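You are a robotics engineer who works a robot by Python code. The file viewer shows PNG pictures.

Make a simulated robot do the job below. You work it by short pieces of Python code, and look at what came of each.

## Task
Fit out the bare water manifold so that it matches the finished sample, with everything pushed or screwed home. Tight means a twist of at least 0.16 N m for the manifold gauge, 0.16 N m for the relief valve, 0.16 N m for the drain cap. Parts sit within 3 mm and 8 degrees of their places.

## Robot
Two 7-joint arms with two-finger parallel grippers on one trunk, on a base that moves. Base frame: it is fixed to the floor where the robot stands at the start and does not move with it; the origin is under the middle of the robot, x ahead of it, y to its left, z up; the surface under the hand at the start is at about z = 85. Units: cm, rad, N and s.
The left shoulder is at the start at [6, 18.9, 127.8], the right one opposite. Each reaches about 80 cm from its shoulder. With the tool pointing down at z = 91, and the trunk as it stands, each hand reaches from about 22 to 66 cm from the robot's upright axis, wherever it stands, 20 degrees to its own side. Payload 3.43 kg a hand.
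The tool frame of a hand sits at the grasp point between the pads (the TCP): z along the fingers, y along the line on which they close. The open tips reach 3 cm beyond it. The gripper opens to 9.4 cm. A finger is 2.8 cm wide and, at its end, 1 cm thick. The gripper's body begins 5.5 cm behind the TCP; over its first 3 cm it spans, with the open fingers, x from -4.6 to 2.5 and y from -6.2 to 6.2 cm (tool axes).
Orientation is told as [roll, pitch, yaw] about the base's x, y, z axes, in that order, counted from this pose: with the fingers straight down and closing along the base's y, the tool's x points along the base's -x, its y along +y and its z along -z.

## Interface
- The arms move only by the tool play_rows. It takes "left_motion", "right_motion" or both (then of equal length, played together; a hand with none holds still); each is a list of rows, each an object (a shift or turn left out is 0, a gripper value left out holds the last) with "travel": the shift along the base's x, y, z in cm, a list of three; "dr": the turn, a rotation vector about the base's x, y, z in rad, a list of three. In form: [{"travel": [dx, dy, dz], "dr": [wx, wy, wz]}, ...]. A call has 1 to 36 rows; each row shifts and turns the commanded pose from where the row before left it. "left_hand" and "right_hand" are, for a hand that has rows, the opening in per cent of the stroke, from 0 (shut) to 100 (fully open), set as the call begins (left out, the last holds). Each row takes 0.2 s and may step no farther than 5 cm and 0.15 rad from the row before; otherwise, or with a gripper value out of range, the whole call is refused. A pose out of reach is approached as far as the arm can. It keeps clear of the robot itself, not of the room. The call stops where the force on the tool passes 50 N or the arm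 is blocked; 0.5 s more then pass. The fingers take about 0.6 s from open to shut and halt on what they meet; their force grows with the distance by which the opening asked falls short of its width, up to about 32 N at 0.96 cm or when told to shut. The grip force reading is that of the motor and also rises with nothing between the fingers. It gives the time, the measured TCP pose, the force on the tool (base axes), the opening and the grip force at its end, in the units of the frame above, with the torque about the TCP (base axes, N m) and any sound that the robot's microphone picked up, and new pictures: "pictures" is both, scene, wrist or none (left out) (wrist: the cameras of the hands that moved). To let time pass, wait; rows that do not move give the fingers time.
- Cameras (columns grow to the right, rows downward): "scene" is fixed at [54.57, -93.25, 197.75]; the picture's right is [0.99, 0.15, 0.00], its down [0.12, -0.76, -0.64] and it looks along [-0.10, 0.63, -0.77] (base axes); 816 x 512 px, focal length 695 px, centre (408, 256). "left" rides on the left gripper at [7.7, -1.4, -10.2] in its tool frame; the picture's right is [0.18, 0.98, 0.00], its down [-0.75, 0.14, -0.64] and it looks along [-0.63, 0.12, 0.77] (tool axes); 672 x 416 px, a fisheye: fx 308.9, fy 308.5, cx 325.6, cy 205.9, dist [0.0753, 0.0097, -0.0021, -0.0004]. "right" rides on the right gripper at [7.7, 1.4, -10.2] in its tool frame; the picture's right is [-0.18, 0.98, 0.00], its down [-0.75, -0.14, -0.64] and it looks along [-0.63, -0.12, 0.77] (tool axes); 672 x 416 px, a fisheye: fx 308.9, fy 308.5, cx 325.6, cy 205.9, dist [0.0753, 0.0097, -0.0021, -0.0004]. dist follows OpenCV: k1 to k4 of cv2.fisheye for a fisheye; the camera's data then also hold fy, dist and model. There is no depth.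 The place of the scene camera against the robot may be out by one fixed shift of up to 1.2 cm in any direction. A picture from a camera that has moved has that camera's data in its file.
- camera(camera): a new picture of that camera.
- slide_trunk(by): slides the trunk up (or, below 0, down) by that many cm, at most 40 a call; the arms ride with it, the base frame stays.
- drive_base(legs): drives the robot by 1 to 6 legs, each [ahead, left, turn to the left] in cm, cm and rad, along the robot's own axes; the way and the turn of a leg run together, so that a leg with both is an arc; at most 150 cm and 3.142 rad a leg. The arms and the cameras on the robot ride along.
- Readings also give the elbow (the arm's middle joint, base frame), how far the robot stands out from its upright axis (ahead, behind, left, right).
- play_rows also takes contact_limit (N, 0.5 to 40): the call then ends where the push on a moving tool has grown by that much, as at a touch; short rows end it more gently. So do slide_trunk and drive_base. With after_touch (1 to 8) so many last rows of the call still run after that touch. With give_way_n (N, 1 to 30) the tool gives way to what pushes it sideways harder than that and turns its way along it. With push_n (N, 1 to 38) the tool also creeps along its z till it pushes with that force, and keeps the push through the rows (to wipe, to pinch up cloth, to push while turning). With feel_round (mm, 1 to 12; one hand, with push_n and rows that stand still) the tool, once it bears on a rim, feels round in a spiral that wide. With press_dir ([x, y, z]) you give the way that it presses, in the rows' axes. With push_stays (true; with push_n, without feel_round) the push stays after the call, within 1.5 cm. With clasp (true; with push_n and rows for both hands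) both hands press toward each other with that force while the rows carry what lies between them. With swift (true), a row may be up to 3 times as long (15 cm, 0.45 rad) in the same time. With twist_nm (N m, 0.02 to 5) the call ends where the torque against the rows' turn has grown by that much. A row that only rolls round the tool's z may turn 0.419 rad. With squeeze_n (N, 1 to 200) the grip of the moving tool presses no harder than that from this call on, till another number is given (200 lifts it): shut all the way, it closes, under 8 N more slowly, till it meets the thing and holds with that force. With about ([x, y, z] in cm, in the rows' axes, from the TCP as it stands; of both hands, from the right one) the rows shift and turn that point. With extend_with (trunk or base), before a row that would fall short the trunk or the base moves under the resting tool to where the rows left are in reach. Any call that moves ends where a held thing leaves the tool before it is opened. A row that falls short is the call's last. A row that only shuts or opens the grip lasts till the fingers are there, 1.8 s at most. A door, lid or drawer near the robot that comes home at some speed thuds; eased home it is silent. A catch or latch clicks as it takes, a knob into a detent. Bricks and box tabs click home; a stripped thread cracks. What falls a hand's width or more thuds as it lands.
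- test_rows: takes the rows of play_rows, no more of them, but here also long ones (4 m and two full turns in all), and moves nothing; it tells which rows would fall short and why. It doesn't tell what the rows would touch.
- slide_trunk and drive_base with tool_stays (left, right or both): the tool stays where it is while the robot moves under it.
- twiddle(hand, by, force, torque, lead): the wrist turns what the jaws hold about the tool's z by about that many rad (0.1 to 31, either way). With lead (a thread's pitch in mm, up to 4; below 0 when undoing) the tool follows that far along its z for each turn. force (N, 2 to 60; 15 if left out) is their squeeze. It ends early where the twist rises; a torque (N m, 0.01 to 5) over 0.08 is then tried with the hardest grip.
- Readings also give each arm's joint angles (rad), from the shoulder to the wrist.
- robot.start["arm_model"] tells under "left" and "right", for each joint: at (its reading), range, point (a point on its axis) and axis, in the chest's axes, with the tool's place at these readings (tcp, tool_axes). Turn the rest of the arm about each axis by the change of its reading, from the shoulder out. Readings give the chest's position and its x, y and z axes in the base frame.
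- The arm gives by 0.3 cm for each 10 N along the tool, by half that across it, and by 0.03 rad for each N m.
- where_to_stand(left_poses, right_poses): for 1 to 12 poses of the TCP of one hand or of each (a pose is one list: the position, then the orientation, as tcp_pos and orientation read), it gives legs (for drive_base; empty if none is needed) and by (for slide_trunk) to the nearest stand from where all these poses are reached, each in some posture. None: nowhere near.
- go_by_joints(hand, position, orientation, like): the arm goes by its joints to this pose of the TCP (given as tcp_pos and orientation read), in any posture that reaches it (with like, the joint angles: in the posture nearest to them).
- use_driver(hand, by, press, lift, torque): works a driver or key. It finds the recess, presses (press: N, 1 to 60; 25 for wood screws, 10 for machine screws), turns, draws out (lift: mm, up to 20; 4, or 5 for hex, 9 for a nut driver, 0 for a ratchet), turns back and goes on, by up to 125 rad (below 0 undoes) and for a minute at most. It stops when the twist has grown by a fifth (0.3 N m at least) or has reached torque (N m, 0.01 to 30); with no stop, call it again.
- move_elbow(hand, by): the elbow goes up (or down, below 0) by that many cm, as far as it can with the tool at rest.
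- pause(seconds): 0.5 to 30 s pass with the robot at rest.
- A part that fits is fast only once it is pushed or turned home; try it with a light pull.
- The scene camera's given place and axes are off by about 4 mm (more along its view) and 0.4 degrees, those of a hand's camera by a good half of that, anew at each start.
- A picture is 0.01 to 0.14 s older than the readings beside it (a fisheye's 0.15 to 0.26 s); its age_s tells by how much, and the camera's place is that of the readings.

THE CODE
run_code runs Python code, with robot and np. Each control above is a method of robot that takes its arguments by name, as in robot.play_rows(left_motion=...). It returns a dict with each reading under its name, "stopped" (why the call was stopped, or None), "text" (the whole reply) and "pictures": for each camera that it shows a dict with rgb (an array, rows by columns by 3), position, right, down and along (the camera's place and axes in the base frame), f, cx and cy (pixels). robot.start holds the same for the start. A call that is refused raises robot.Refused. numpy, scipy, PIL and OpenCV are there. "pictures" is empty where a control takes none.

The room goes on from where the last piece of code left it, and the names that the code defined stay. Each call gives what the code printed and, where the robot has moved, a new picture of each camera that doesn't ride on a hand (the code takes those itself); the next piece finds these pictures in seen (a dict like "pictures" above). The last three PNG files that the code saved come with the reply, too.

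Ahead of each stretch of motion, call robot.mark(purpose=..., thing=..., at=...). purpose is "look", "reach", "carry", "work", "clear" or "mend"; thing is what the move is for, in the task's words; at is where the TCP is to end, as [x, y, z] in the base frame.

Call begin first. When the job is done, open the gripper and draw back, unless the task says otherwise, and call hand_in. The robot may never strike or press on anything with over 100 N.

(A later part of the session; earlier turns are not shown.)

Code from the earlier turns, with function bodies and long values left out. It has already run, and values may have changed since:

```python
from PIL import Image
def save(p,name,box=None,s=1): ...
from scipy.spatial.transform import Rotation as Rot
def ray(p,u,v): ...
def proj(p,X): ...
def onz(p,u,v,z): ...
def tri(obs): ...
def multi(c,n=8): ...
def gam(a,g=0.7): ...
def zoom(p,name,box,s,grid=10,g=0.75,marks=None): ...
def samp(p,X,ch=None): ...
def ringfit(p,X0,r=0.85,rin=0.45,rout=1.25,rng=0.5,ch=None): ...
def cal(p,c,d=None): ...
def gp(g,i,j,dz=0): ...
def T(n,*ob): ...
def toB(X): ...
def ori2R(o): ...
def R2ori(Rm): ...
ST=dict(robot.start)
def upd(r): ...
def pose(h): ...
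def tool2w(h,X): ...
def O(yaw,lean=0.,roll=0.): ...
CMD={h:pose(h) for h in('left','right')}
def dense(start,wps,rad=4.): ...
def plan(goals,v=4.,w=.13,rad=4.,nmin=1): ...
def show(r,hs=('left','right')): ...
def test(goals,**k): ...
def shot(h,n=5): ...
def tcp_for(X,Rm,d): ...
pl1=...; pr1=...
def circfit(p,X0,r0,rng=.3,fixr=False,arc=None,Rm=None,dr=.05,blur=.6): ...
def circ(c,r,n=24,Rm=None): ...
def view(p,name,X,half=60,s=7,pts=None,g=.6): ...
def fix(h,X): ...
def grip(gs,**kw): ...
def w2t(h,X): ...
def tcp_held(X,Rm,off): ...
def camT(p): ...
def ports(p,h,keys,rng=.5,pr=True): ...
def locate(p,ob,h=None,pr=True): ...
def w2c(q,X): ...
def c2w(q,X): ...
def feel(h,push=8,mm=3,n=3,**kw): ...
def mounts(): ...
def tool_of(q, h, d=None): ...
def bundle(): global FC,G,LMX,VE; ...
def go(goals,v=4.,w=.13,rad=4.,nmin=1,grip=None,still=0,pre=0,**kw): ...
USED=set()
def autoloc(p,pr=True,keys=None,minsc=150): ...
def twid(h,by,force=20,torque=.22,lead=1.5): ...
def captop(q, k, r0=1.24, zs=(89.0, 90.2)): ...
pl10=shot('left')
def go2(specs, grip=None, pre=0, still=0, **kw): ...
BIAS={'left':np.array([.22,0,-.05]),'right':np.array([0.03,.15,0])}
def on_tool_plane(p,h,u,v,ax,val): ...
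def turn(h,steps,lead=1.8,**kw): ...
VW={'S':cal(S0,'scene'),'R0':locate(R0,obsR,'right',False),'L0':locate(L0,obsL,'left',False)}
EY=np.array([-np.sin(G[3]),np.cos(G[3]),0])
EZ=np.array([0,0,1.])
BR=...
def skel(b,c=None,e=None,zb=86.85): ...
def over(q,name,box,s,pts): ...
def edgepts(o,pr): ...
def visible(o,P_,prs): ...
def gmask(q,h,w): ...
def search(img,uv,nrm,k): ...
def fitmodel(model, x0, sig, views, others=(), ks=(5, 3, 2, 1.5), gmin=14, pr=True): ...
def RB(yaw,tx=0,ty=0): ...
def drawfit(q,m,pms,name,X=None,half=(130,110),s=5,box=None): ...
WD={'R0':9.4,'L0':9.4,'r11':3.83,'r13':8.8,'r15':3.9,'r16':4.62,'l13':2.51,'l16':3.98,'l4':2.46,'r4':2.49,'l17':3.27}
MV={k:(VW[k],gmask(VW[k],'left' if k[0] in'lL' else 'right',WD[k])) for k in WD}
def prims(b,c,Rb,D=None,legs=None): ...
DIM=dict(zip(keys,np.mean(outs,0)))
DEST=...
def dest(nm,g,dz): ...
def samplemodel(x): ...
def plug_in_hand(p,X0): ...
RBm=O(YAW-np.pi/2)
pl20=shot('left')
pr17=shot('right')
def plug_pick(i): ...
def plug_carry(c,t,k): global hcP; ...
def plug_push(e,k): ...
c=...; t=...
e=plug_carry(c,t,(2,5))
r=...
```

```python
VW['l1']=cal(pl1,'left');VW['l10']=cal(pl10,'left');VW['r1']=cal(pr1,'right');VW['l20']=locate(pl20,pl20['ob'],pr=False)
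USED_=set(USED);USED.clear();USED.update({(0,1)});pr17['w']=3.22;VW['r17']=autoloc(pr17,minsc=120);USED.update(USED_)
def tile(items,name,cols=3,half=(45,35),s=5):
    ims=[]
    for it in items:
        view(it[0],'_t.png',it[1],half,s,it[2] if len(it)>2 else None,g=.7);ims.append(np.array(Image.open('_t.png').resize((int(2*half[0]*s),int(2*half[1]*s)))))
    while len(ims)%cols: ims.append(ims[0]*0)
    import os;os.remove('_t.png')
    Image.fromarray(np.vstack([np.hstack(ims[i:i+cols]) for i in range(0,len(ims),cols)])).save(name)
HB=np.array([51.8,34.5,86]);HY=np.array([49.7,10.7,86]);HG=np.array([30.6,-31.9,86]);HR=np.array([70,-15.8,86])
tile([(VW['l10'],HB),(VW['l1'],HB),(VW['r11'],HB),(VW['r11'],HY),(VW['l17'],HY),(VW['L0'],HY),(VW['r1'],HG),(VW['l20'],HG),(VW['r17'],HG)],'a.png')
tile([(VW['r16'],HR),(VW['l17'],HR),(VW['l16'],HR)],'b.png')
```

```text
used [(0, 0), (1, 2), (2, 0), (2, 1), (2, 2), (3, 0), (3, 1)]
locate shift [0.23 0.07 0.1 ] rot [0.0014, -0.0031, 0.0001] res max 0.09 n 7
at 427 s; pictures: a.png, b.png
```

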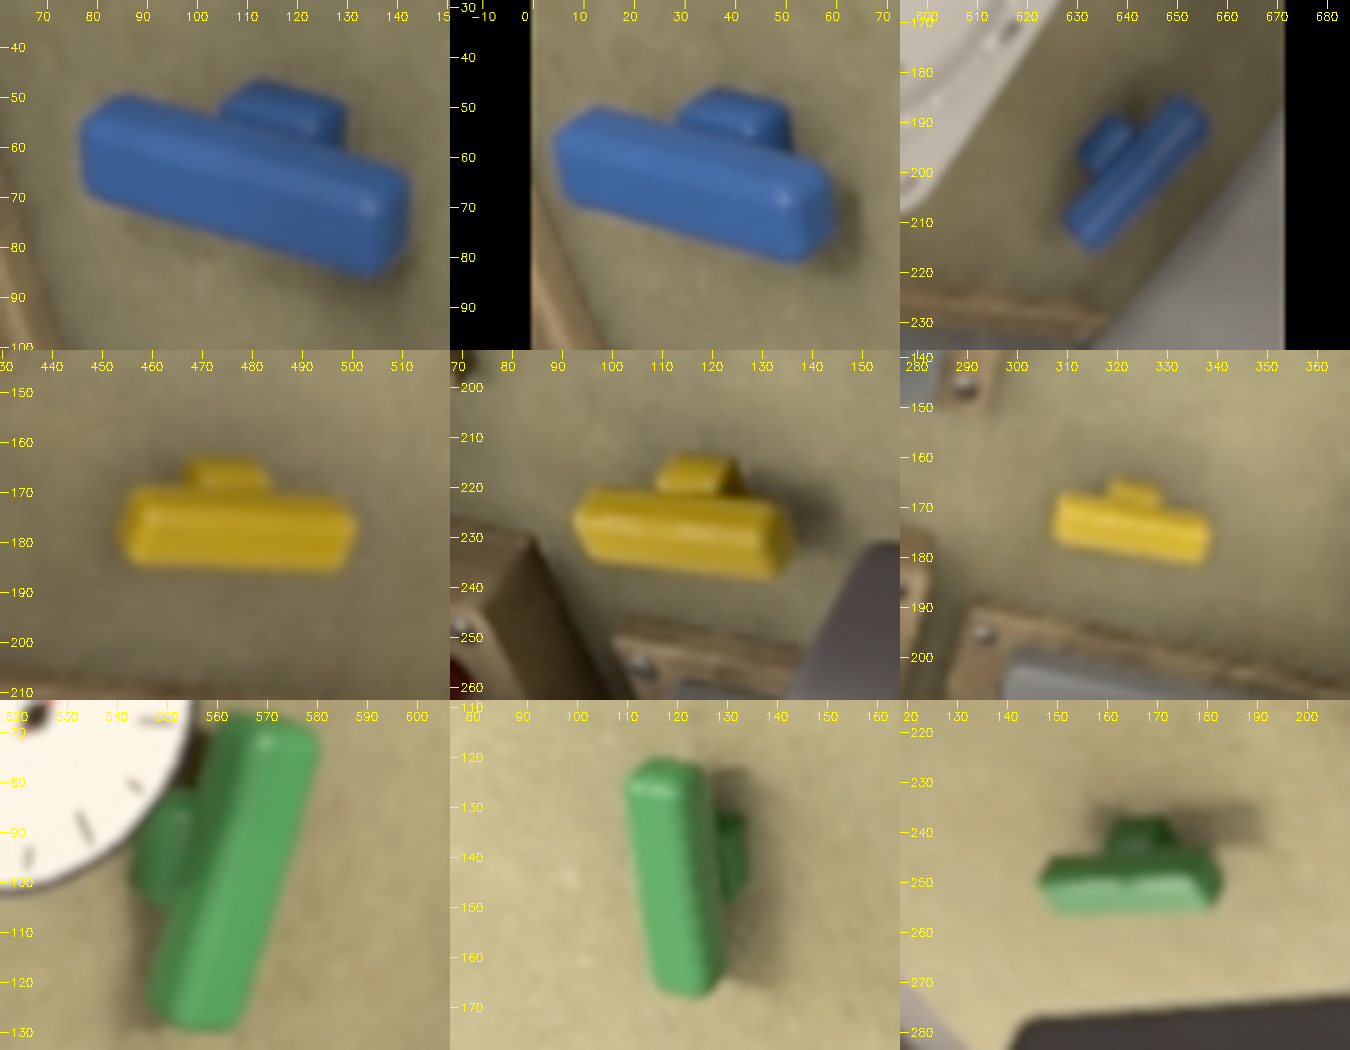

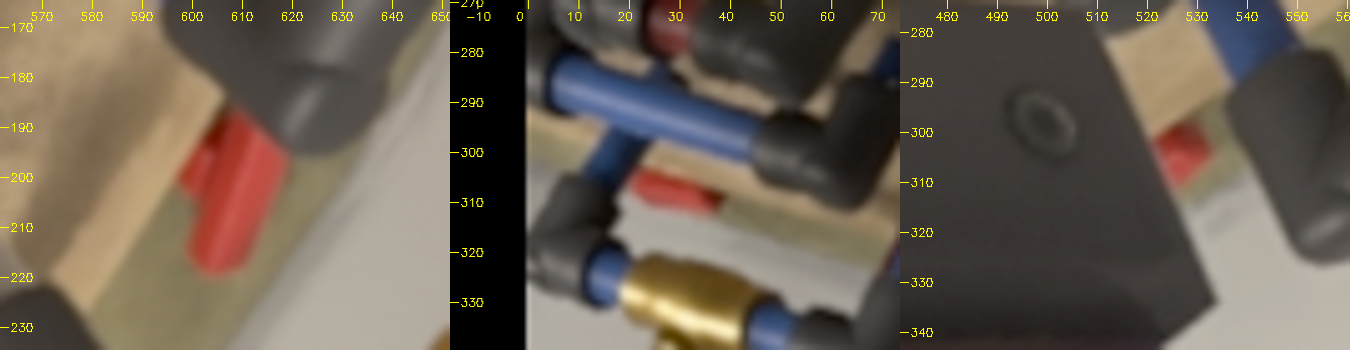

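```python
def visible(o,P_,prs):
    d=o-P_;dist=np.linalg.norm(d,axis=1);d=d/dist[:,None];ok=np.ones(len(P_),bool)
    ts=np.r_[0.,np.arange(.06,3,.08),np.arange(3,14,.2)];X=P_[:,None]+ts[None,:,None]*d[:,None]
    for cy,sp,ci,occ in prs:
        for it in cy+occ:
            if len(it)==4:
                C,Rm,hf,r=it;qv=np.abs((X-C)@Rm)-(np.array(hf)-r);sd=np.linalg.norm(np.maximum(qv,0),axis=-1)+np.minimum(qv.max(-1),0)-r;ok&=~(sd<-.012).any(1);continue
            A,B,r=it;a=B-A;l=np.linalg.norm(a);a=a/l;s=(X[:,1:]-A)@a;rr=np.linalg.norm(X[:,1:]-A-s[...,None]*a,axis=-1);ok&=~((s>0)&(s<l)&(rr<r-.02)).any(1)
        for C,r in sp: ok&=~(np.linalg.norm(X[:,1:]-C,axis=-1)<r-.02).any(1)
    return ok
HD=dict(l=2.0,w=.5,h=.45,hw=.6,hh=.9,r=.15)
def hprims(c,Rb,D=None):
    # c: middle of the bar's top face; Rb[:,1] along the bar
    D=D or HD;cy=[];occ=[];u=Rb[:,2]
    for C,hf,r in((c-u*D['h'],(D['w'],D['l'],D['h']),D['r']),(c-u*(2*D['h']+D['hh']/2-.1),(D['hw'],D['hw'],D['hh']/2+.1),.1)):
        occ.append((C,Rb,hf,r));i_=np.array(hf)-r
        for ax in range(3):
            for s1 in(-1,1):
                for s2 in(-1,1):
                    v=np.zeros(3);v[(ax+1)%3]=s1*i_[(ax+1)%3];v[(ax+2)%3]=s2*i_[(ax+2)%3];e=np.zeros(3);e[ax]=i_[ax]
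                    cy.append((C+Rb@(v-e),C+Rb@(v+e),r))
    return cy,[],[],occ
WD.update(l1=3.83,l10=3.87,r1=3.78,l20=1.85,r17=3.22)
for k in('l1','l10','r1','l20','r17'): MV[k]=(VW[k],gmask(VW[k],'left' if k[0]=='l' else 'right',WD[k]))
hk=['l','w','h','hw','hh']
HP={'blue':[51.75,34.45,86.6,np.pi/2-.2],'yellow':[49.7,10.7,86.6,-.05],'green':[30.65,-31.85,86.6,np.pi/2-.2],'red':[70,-15.8,86.6,.2]}
VS={'blue':('l10','l1','r11','S'),'yellow':('r11','l17','L0','R0','S'),'green':('r1','l20','r17','r4','R0','S')}
dd=[]
for nm in VS:
    x=fitmodel(lambda x:hprims(x[:3],RB(x[3])),HP[nm],np.array([.3,.3,.3,.2]),[MV[k] for k in VS[nm]],ks=(6,4,3),pr=False)
    x=fitmodel(lambda x:hprims(x[:3],RB(x[3]),dict(HD,**dict(zip(hk,x[4:])))),np.r_[x,[HD[k] for k in hk]],np.r_[.3,.3,.3,.2,[.15]*5],[MV[k] for k in VS[nm]],ks=(4,3,2,1.5));HP[nm]=x[:4];dd.append(x[4:])
HD.update(dict(zip(hk,np.mean(dd,0))));print(HD)
def hp(q,x):
    pm=hprims(np.array(x[:3]),RB(x[3]));P_,_=edgepts(q['position'],pm);return (q,np.array(x[:3])-[0,0,.7],P_[visible(q['position'],P_,[pm])])
tile([hp(VW['l10'],HP['blue']),hp(VW['r11'],HP['yellow']),hp(VW['l20'],HP['green']),hp(VW['r16'],HP['red']),hp(VW['l17'],HP['red']),hp(MV['S'][0],HP['red'])],'a.png')
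```

```text
fit [51.595, 34.529, 86.479, 1.242, 2.06, 0.544, 0.474, 0.665, 0.908] sd [0.014, 0.011, 0.024, 0.008, 0.01, 0.012, 0.017, 0.01, 0.031] n [49, 49, 74, 69] med 0.42
fit [49.566, 10.73, 86.631, 0.002, 2.008, 0.522, 0.441, 0.666, 0.713] sd [0.014, 0.013, 0.029, 0.012, 0.012, 0.017, 0.021, 0.012, 0.045] n [47, 36, 65, 49, 85] med 0.52
fit [30.599, -31.947, 86.537, 1.386, 2.033, 0.529, 0.496, 0.646, 0.873] sd [0.007, 0.008, 0.017, 0.007, 0.009, 0.011, 0.016, 0.01, 0.034] n [46, 48, 49, 50, 60, 56] med 0.52
{'l': np.float64(2.033623685496057), 'w': np.float64(0.5316919586667838), 'h': np.float64(0.47023321619981967), 'hw': np.float64(0.6589225297653267), 'hh': np.float64(0.8312350223936719), 'r': 0.15}
at 427 s; pictures: a.png
```

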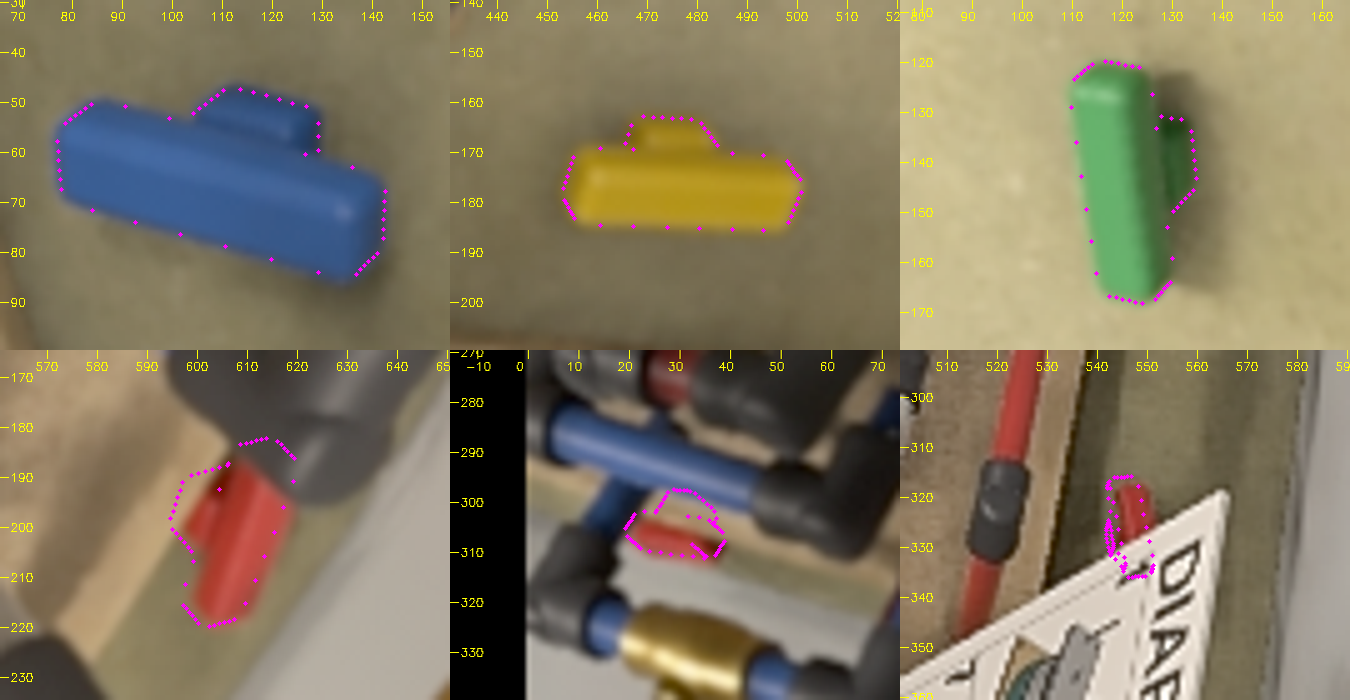

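```python
LEFTRACK=set(BR)
def rackprims(skip): return [prims(o,np.array(o['c']),RB(G[3])) for k,o in BR.items() if k in LEFTRACK and k!=skip]
def fit_rack(nm,q_,h,w):
    b=BR[nm];m=gmask(q_,h,w)
    x=fitmodel(lambda x:prims(b,x[:3],RB(G[3]+x[3])),np.r_[b['c'],0],np.array([.2,.2,.12,.015]),[(q_,m)],rackprims(nm),ks=(5,3,2,1.5));return x,m
q=VW['r17'];x,m=fit_rack('bs',q,'right',3.22);t,Rt=tool_of(q,'right');print(x[:3]-BR['bs']['c'],t,R2ori(Rt))
dR=BR['bs']['c']*.5+x[:3]*.5+[0,0,1.8]-t
RHB=O(HP['blue'][3]-np.pi/2);hl=np.array([*HP['blue'][:2],92.8])-BIAS['left'];pL=CMD['left'][0].copy()
gl=[(pL+[0,0,6.5],None,3),(hl+[0,0,6],RHB,3),(hl,RHB)];gr=[(CMD['right'][0]+dR*[1,1,.4],RBm,1),(CMD['right'][0]+dR,RBm)]
test({'left':gl,'right':gr})
robot.mark(purpose='reach',thing='short blue pipe bridge',at=(CMD['right'][0]+dR).tolist())
go2({'left':(gl,dict(v=3.5)),'right':(gr,dict(v=.5))},grip={'left':3.0},pre=3)
pr18=shot('right');q=autoloc(pr18,minsc=120);x,m=fit_rack('bs',q,'right',3.22);t,Rt=tool_of(q,'right');print(x[:3]-BR['bs']['c'],'in tool',(x[:3]-t)@Rt,R2ori(Rt))
drawfit(q,m,[prims(BR['bs'],x[:3],RB(G[3]+x[3]))],'a.png',x[:3],(100,100),5)
pl23=shot('left');zoom(pl23,'b.png',(0,0,672,416),2,grid=40)
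```

```text
fit [50.952, -22.799, 89.969, 0.006] sd [0.015, 0.03, 0.072, 0.004] n [89] med 0.72
[0.03 0.05 0.12] [ 50.99 -22.93  95.71] [-0.01  0.01 -1.69]
{'left': 13, 'right': 13}
every row is in reach
t 431.4 stopped: None
  left [51.22 34.42 92.86] [-0.004, -0.002, -0.329] F [-0.1, 0.2, -0.3] M [0.01, 0.0, -0.01] w 2.95 gf 0.1 err [-0.16 -0.11  0.01] j [ 0.34  1.    0.48  1.06  0.01  0.59 -0.67]
  right [ 50.5  -22.81  91.59] [-0.011, 0.004, -1.689] F [-0.1, 0.1, 0.1] M [-0.03, 0.01, -0.03] w 3.22 gf 0.0 err [-0.34  0.09 -0.06] j [0.09 0.96 0.53 1.17 0.01 0.49 1.58]
  TEXT: left joints allow a turn about the tool's z of: [2.269, -3.665] | right joints allow a turn about the tool's z of: [1.396, -4.538]
used [(0, 0), (2, 0), (2, 1), (3, 0), (3, 1)]
locate shift [ 0.31 -0.07 -0.01] rot [-0.0014, -0.0008, -0.0019] res max 0.09 n 5
fit [50.966, -22.754, 90.034, 0.005] sd [0.014, 0.034, 0.054, 0.004] n [72] med 0.72
[0.04 0.1  0.19] in tool [-0.04  0.14  1.52] [-0.01  0.01 -1.69]
at 431 s; pictures: scene, a.png, b.png
```

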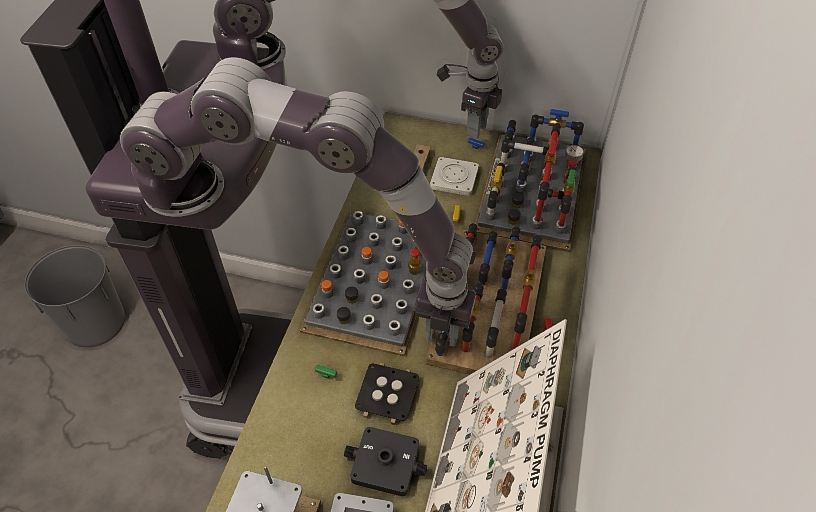

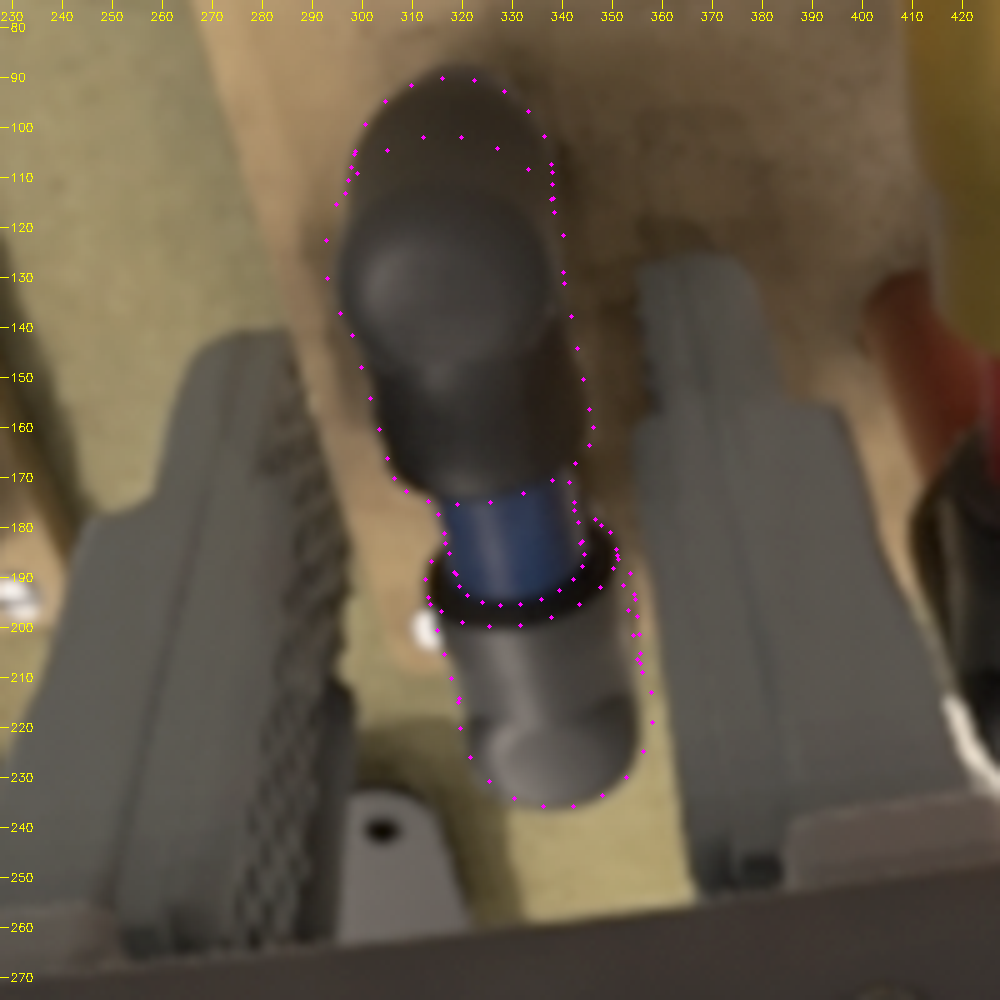

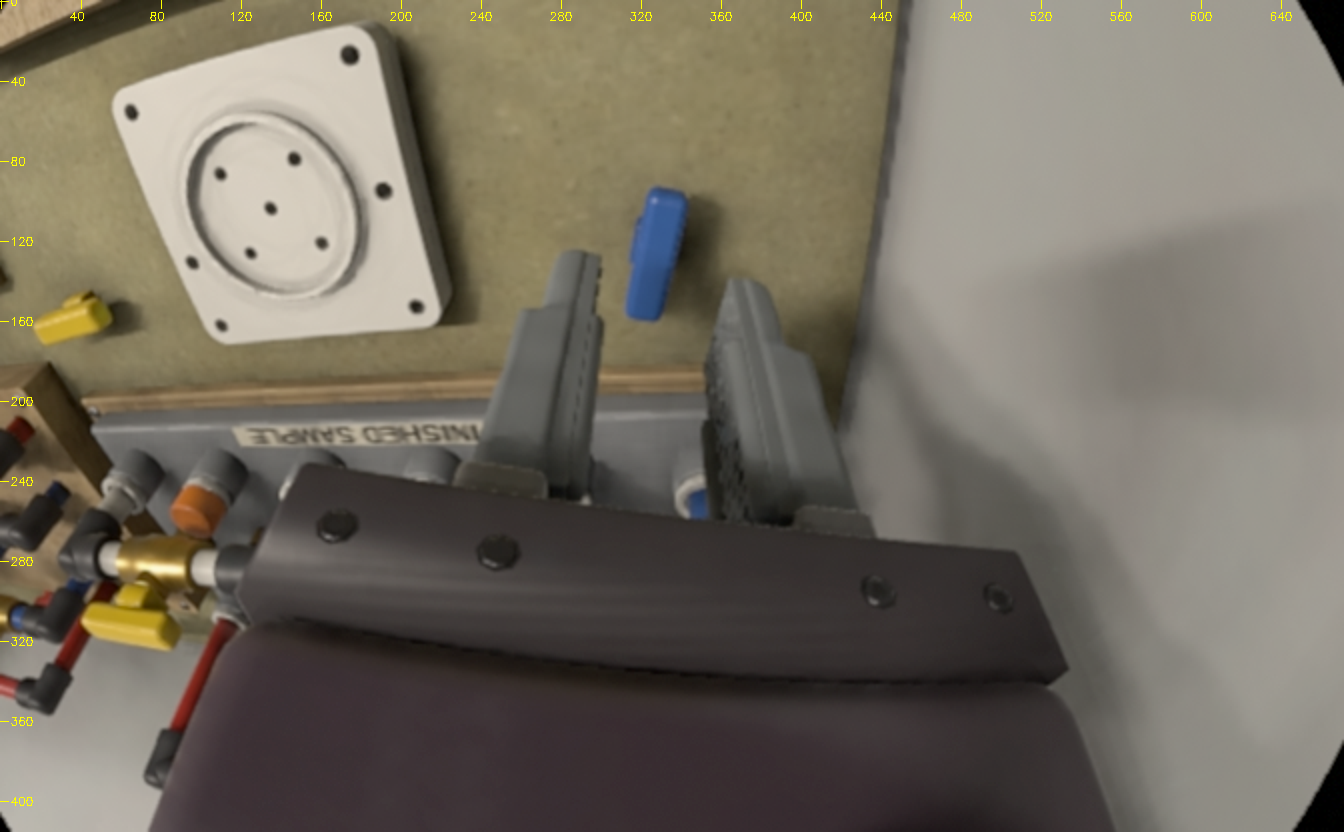

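```python
DIM['rs']=.92
def servo(h,t,Rt,X,Rd,gain=1.):
    return CMD[h][0]+gain*(np.array(X)-t),Rot.from_rotvec(gain*Rot.from_matrix(Rd@Rt.T).as_rotvec()).as_matrix()@CMD[h][1]
def fit_rack(nm,q_,h,w,pr=True):
    b=BR[nm];m=gmask(q_,h,w)
    x=fitmodel(lambda x:prims(b,x[:3],RB(G[3]+x[3])),np.r_[b['c'],0],np.array([.2,.2,.01,.015]),[(q_,m)],rackprims(nm),ks=(5,3,2,1.5),pr=pr);return x,m
x,m=fit_rack('bs',q,'right',3.22);print(x[:3]-BR['bs']['c'])
RBm=O(G[3]-np.pi/2)
X,Rc=servo('right',t,Rt,x[:3]+[0,0,1.75],RBm)
go({'right':[(X,Rc)]},grip={'right':2.4},still=1)
grip({'right':0})
pr19=shot('right');q=autoloc(pr19,minsc=120);x,m=fit_rack('bs',q,'right',ST['right_width']);t,Rt=tool_of(q,'right');print(x[:3]-BR['bs']['c'],'in tool',(x[:3]-t)@Rt,np.round(R2ori(Rt),3).tolist())
drawfit(q,m,[prims(BR['bs'],x[:3],RB(G[3]+x[3]))],'a.png',x[:3],(100,100),5)
```

```text
fit [50.926, -22.831, 89.846, 0.012] sd [0.007, 0.012, 0.01, 0.003] n [72] med 0.67
[0.   0.02 0.  ]
t 432.0 stopped: None
  right [ 50.67 -22.87  91.66] [-0.002, 0.001, -1.678] F [0.2, 0.8, 0.3] M [0.05, 0.03, 0.04] w 2.37 gf 0.0 err [-0.25  0.15 -0.03] j [0.09 0.95 0.53 1.18 0.   0.48 1.59]
  TEXT: right joints allow a turn about the tool's z of: [1.396, -4.538]
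t 432.6 stopped: None
  right [ 50.67 -22.85  91.66] [-0.004, -0.002, -1.668] F [-0.2, -0.4, 0.3] M [0.01, 0.01, -0.02] w 1.8 gf 32.4 err [-0.25  0.17 -0.03] j [ 0.09  0.95  0.53  1.18 -0.    0.48  1.58]
  TEXT: right joints allow a turn about the tool's z of: [1.396, -4.538]
used [(0, 0), (2, 0), (2, 1), (3, 0), (3, 1)]
locate shift [ 0.19  0.06 -0.09] rot [-0.0009, -0.0024, -0.0022] res max 0.09 n 5
fit [50.845, -22.915, 89.846, 0.027] sd [0.023, 0.023, 0.01, 0.011] n [21] med 0.88
[-0.08 -0.06 -0.  ] in tool [-0.13 -0.07  1.8 ] [-0.001, -0.001, -1.669]
at 433 s; pictures: scene, a.png
```

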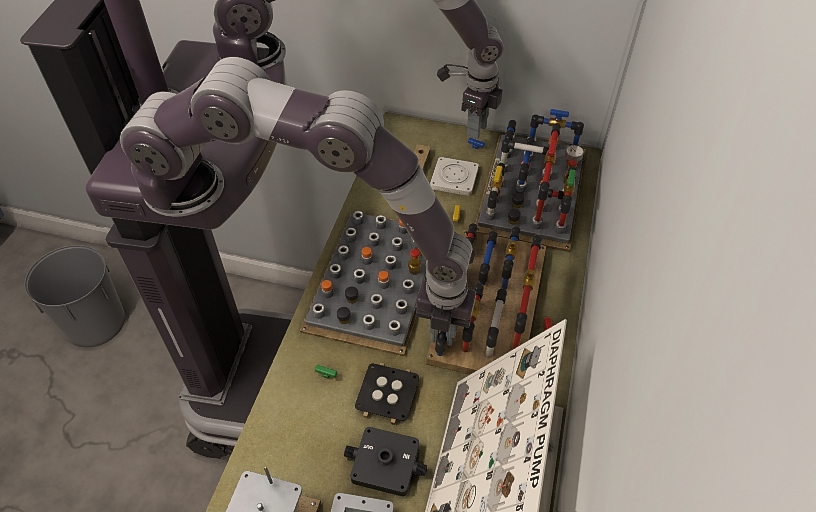

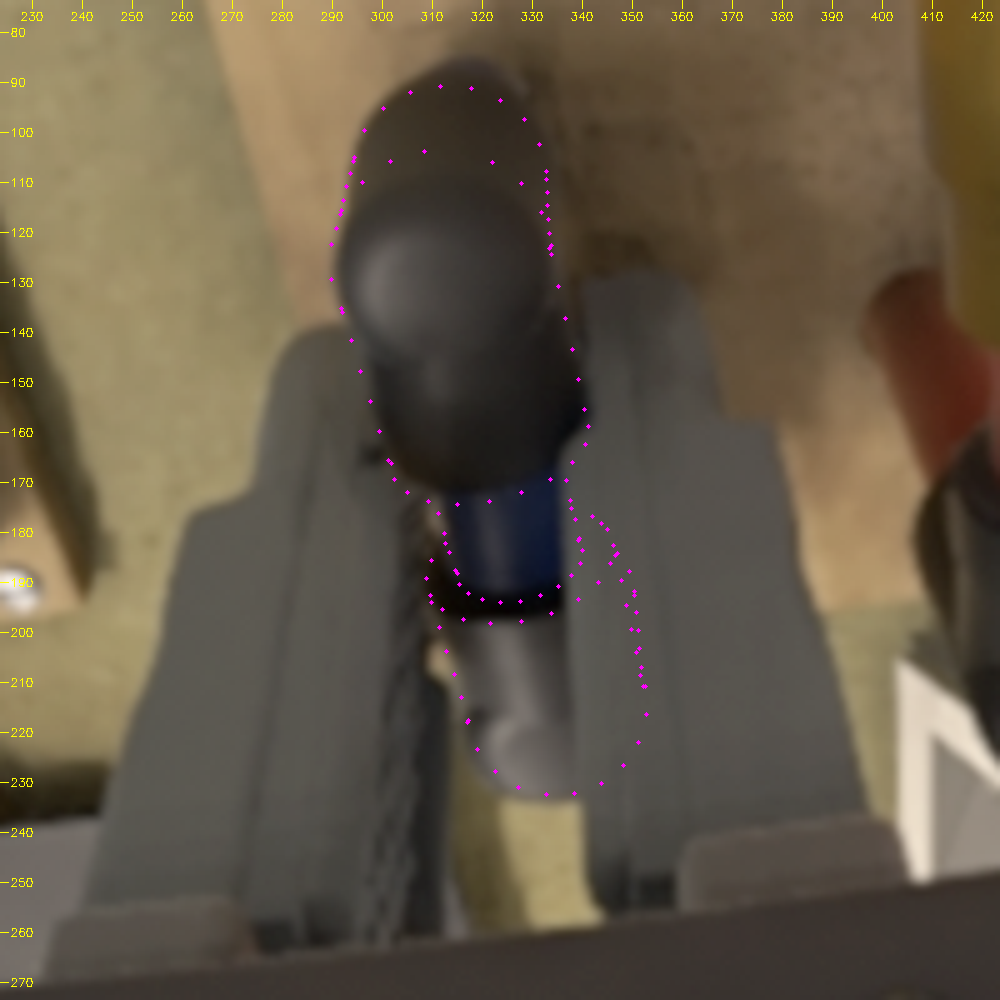

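```python
HOLD={}
def hold_from_rack(nm,q_,h='right'):
    c,Rc=camT(q_);t_,R_=tool_of(q_,h);b=BR[nm]
    HOLD.update(nm=nm,h=h,pc=(b['c']-c)@Rc,Rc=Rc.T@RB(G[3]),pt=(b['c']-t_)@R_,Rt=R_.T@RB(G[3]));print('in tool',HOLD['pt'],np.round(Rot.from_matrix(HOLD['Rt']).as_euler('xyz'),3).tolist())
def held_world(q_): c,Rc=camT(q_);return c+Rc@HOLD['pc'],Rc@HOLD['Rc']
def legs(nm): return BR[nm]['c'][2]+2.19-G[2]+1.5
def dest_pose(nm,dz,sgn=1):
    c,yw=dest(nm,G,2.19+dz);yw=G[3]+sgn*(yw-G[3]);Rb=RB(yw);Rt_=Rb@HOLD['Rt'].T;return c-Rt_@HOLD['pt'],Rt_
def check_hover(nm,sgn=1,name='a.png'):
    p=shot(HOLD['h']);q_=autoloc(p,minsc=120);c,Rb=held_world(q_);cd,yw=dest(nm,G,2.19);Rd=RB(G[3]+sgn*(yw-G[3]));b=BR[nm]
    print('bridge-home',c-cd,'rot',np.round(Rot.from_matrix(Rb@Rd.T).as_rotvec(),4).tolist())
    for s in(-1,1): print('  leg tip - port',(c+s*b['L']/2*Rb[:,1]-legs(nm)*Rb[:,2])-(cd+s*b['L']/2*Rd[:,1]-(cd[2]-G[2])*EZ))
    pm=prims(b,c,Rb,legs=legs(nm));P_,_=edgepts(q_['position'],pm);P_=P_[visible(q_['position'],P_,[pm])]
    P_=np.vstack([P_]+[circ(gp(G,*k),.62,12) for k in DEST[nm]]+[circ(c+s*b['L']/2*Rb[:,1]-legs(nm)*Rb[:,2],.58,12) for s in(-1,1)])
    view(q_,name,q_['position']+10*ray(q_,326,140),(130,140),4,P_,g=.6);return p,q_,c,Rb,P_
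hold_from_rack('bs',q);LEFTRACK.discard('bs')
X,Rd=dest_pose('bs',3.1);X=X-np.array([.15,.1,0]);Rd=Rd@Rt.T@CMD['right'][1];p0=CMD['right'][0].copy()
g={'right':[(p0+[0,0,10],None,6),(X+[0,0,5],Rd,3),(X,Rd)]};test(g)
robot.mark(purpose='carry',thing='short blue pipe bridge',at=(X-[0,0,3.1]).tolist())
go(g,v=3.3)
p,q,c,Rb,P_=check_hover('bs');zoom(p,'b.png',(0,0,672,416),2,grid=40)
Sx=cal(multi('scene',8),'scene');view(Sx,'c.png',c,(40,40),10,P_[::2])
```

```text
in tool [-0.06  0.    1.8 ] [-3.141, 0.001, 1.575]
{'right': 13}
every row is in reach
t 436.2 stopped: None
  right [28.59  2.23 97.06] [-0.003, -0.002, -1.668] F [-0.1, -0.1, -0.4] M [-0.01, 0.0, 0.01] w 1.8 gf 32.0 err [-0.17  0.27  0.13] j [-0.75  0.45  0.8   1.74  0.    0.15  2.42]
  TEXT: right joints allow a turn about the tool's z of: [0.524, -5.411]
used [(0, 5), (1, 4), (1, 5), (2, 3), (2, 4), (3, 2), (3, 5)]
locate shift [ 0.37 -0.14  0.08] rot [-0.0002, 0.0008, 0.0018] res max 0.51 n 7
bridge-home [-0.07  0.13  3.11] rot [0.0004, 0.002, 0.0022]
  leg tip - port [-0.07  0.13  1.61]
  leg tip - port [-0.08  0.13  1.61]
at 436 s; pictures: scene, a.png, b.png, c.png
```

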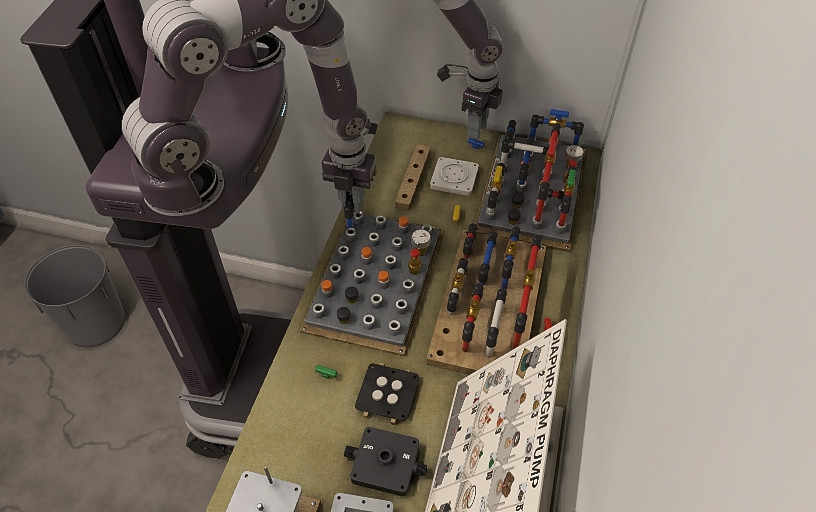

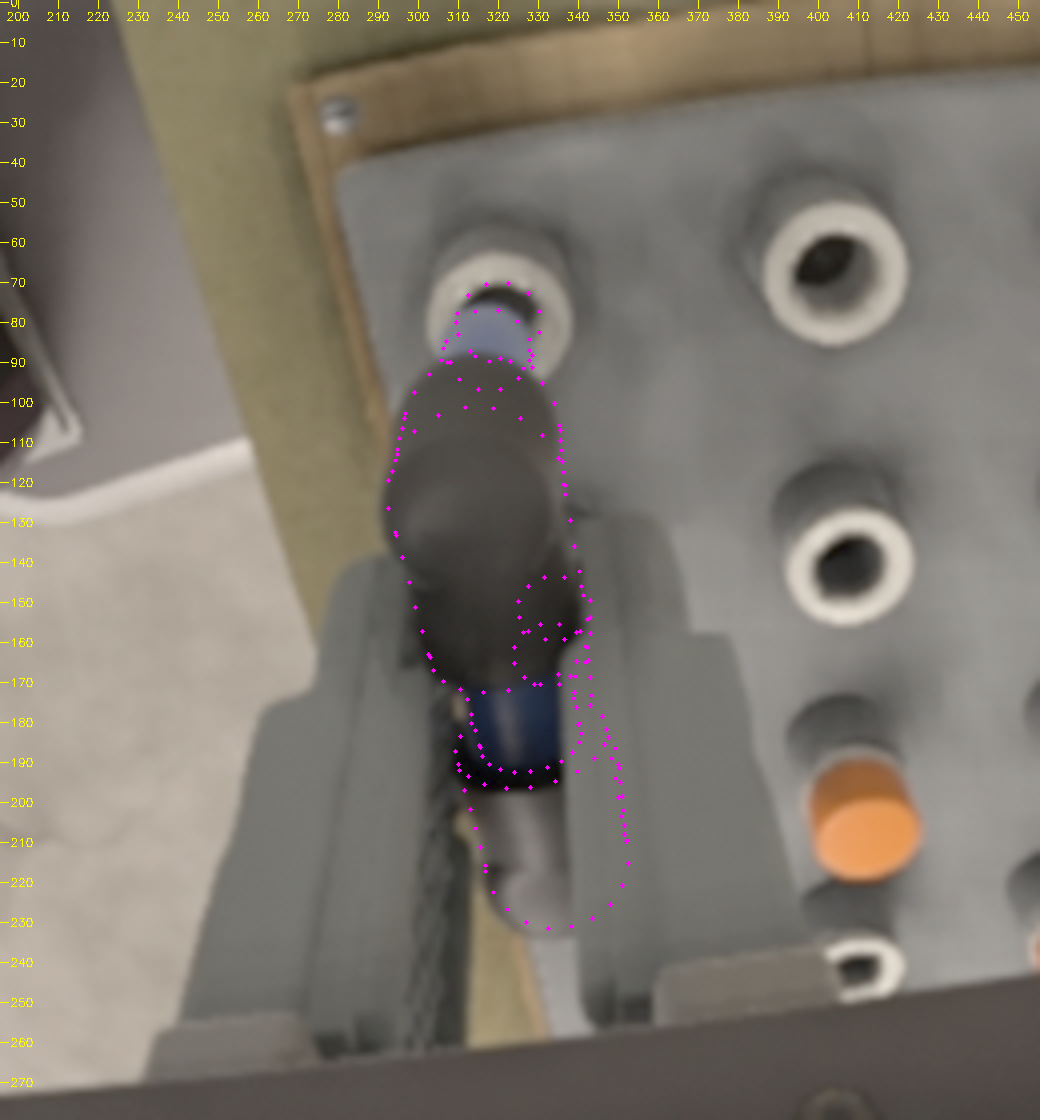

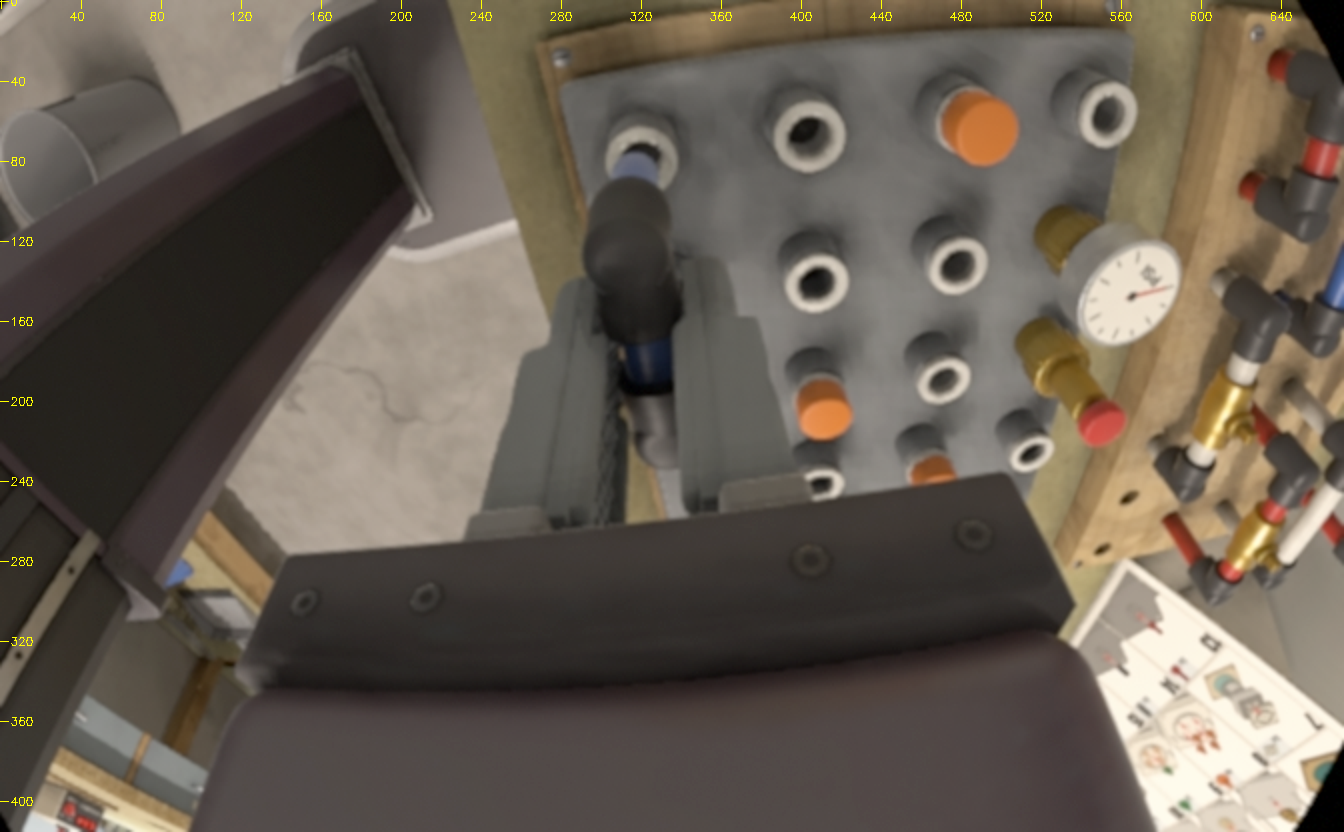

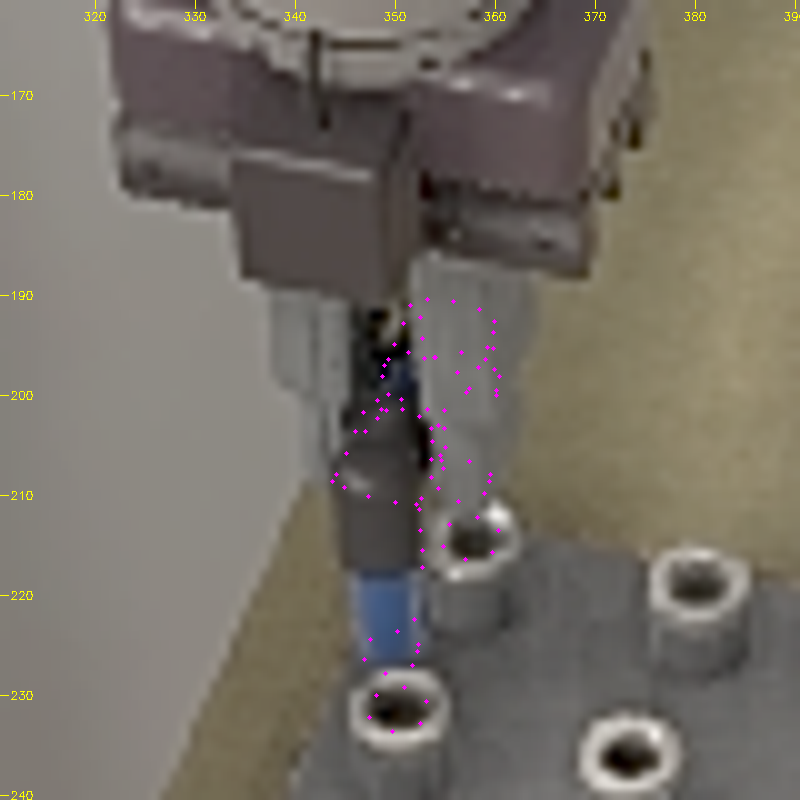

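```python
def bridge_push(nm,c,Rb,sgn=1,limit=8,extra=(0,0,0)):
    h=HOLD['h'];cd,yw=dest(nm,G,2.19);Rd=RB(G[3]+sgn*(yw-G[3]));dRm=Rd@Rb.T
    if Rot.from_matrix(dRm).magnitude()<.003: dRm=np.eye(3)
    t_=c-(Rb@HOLD['Rt'].T)@HOLD['pt'];tn=cd+np.array(extra)+dRm@(t_-c);d=tn-t_;p0=CMD[h][0].copy();Rn=dRm@CMD[h][1]
    robot.mark(purpose='work',thing=NAME[nm],at=(p0+d).tolist())
    r=go({h:[(p0+d+[0,0,2.2],Rn,.3),(p0+d+[0,0,-.8],Rn)]},v=.3,contact_limit=limit,still=2);return r
NAME=dict(bs='short blue pipe bridge',wv='white valve bridge',rs='short red pipe bridge',b2='blue pipe bridge',rv='red valve bridge',w2='white pipe bridge',bv='blue valve bridge',rl='long red valve bridge')
r=bridge_push('bs',c,Rb,extra=(0,-.02,0))
USED.update(DEST['bs']);p,q,c,Rb,P_=check_hover('bs')
```

```text
t 439.5 stopped: stopped in row 14 (right hand): the force on the tool changed by as much as was asked; the commanded pose now lies on the row's line, as far along as the tool got
  right [28.73  1.86 93.86] [0.003, -0.001, -1.677] F [3.3, -3.6, -0.8] M [-0.01, 0.05, 0.03] w 1.8 gf 31.8 err [0. 0. 0.] j [-0.74  0.54  0.83  1.68 -0.04  0.09  2.46]
  TEXT: right joints allow a turn about the tool's z of: [0.524, -6.283] | heard: snap | stopped in row 14 (right hand): the force on the tool changed by as much as was asked; the commanded pose now lies on the row's line, as far along as the tool got
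used [(1, 5), (2, 3), (2, 4), (3, 2), (3, 5)]
locate shift [0.19 0.07 0.04] rot [-0.0025, -0.0009, -0.0] res max 0.22 n 5
bridge-home [ 0.05 -0.04 -0.04] rot [0.0008, -0.0055, -0.0072]
  leg tip - port [ 0.06 -0.03 -1.54]
  leg tip - port [ 0.1  -0.04 -1.53]
at 439 s; pictures: scene, a.png
```

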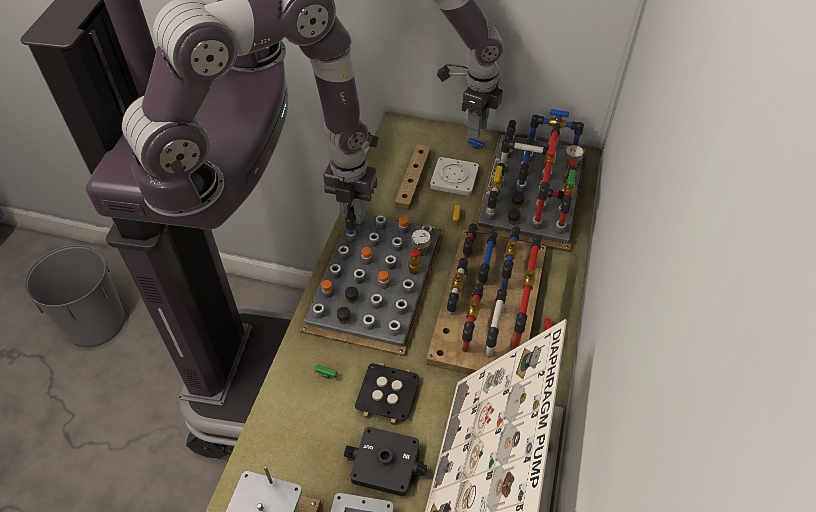

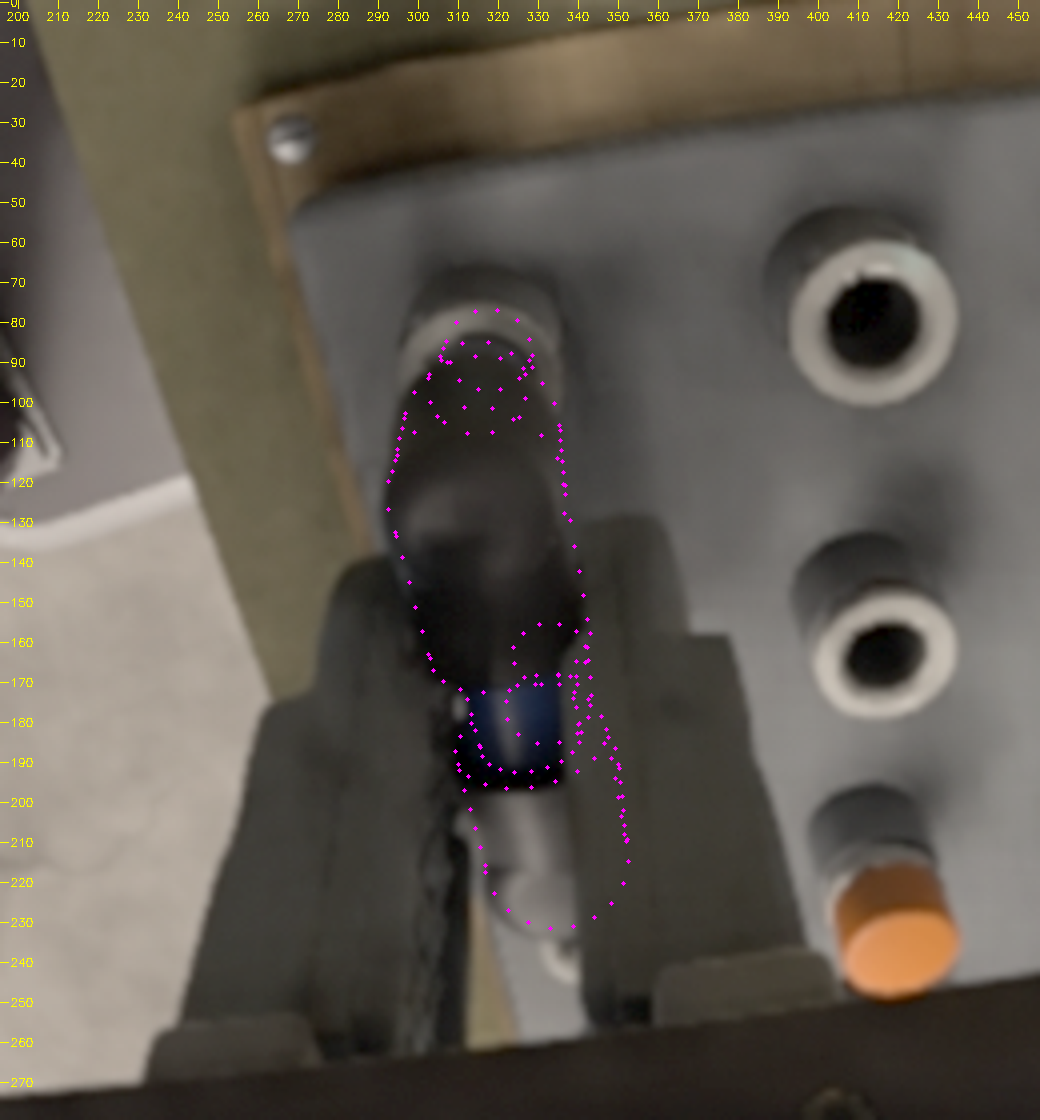

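```python
def RT(yaw,lean=0.):
    # tool with x along the crossbar; lean tips the fingers away from the robot, about the crossbar
    return Rot.from_rotvec(-lean*EY).as_matrix()@O(yaw)
def bridge_reach(nm,yaw,lean=0.,zc=100.,w=3.2,h='right',mid=None,dry=False,hover=4.6):
    Rd=RT(yaw,lean);b=BR[nm];X=b['c']-Rd[:,2]*hover-np.array([.2,.1,0]);p0,R0_=CMD[h];up=-R0_[:,2]
    wps=[(p0+up*(zc-p0[2])/up[2],None,3)]+([mid] if mid else [])+[(X-Rd[:,2]*max(zc-X[2],2.),Rd,3),(X,Rd)]
    if dry: return test({h:wps+[(X+Rd[:,2]*(hover-1.75),Rd)]})
    robot.mark(purpose='reach',thing=NAME[nm],at=(b['c']-Rd[:,2]*1.75).tolist())
    go({h:wps},v=3.5,grip={h:w},pre=3)
    return bridge_look(nm,h)
def bridge_look(nm,h='right',name='a.png'):
    p=shot(h)
    try: q_=autoloc(p,minsc=120)
    except Exception as ex: print('no ports');q_=cal(p,h)
    qg=dict(q_);qg['rgb']=gam(q_['rgb'],.6)
    x,m=fit_rack(nm,qg,h,ST[h+'_width']);t_,R_=tool_of(q_,h);print('fit-known',x[:3]-BR[nm]['c'],'in tool',(x[:3]-t_)@R_,np.round(R2ori(R_),3).tolist())
    drawfit(qg,m,[prims(BR[nm],x[:3],RB(G[3]+x[3]))],name,q_['position']+10*ray(q_,326,140),(130,140),4);return q_,x,t_,R_
def bridge_grab(nm,look,yaw,lean=0.,h='right',depth=1.75):
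    q_,x,t_,R_=look;Rd=RT(yaw,lean);X,Rc=servo(h,t_,R_,x[:3]-Rd[:,2]*depth,Rd);p0=CMD[h][0];d=X-p0;ax=Rd[:,2]*(d@Rd[:,2])
    go({h:[(X-ax*.5,Rc,.6),(X,Rc)]},v=.7,still=1)
    q_,x,t_,R_=bridge_look(nm,h,'b.png');off=(x[:3]-t_)@R_
    if abs(off[1]+.03)>.13:
        X,Rc=servo(h,t_,R_,x[:3]-Rd[:,2]*depth,Rd);go({h:[(X,Rc)]},grip={h:2.6},still=1);q_,x,t_,R_=bridge_look(nm,h,'b.png')
    # where the bridge stands, seen from this pose, tells the camera's true place
    grip({h:0});p=shot(h);return p,q_,x
YM=G[3]-np.pi/2
bridge_reach('wv',YM,dry=True)
look=bridge_reach('wv',YM)
```

```text
{'right': 12}
every row is in reach
t 444.0 stopped: None
  right [ 51.74 -10.94  94.53] [-0.008, 0.0, -1.669] F [-0.4, -0.4, 0.0] M [0.0, 0.01, 0.01] w 3.19 gf 0.0 err [-0.19  0.06  0.08] j [-0.17  0.93  0.49  1.16  0.01  0.57  1.83]
  TEXT: right joints allow a turn about the tool's z of: [1.047, -4.712]
used [(0, 0), (0, 2), (0, 3), (1, 2), (1, 4), (2, 1), (2, 3), (3, 2)]
locate shift [0.23 0.11 0.05] rot [-0.001, 0.0007, 0.0002] res max 0.15 n 8
fit [52.19, -10.864, 89.93, 0.002] sd [0.008, 0.016, 0.033, 0.002] n [142] med 0.87
fit-known [0.06 0.04 0.08] in tool [-0.02  0.16  4.66] [-0.008, 0.0, -1.668]
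at 444 s; pictures: scene, a.png
```

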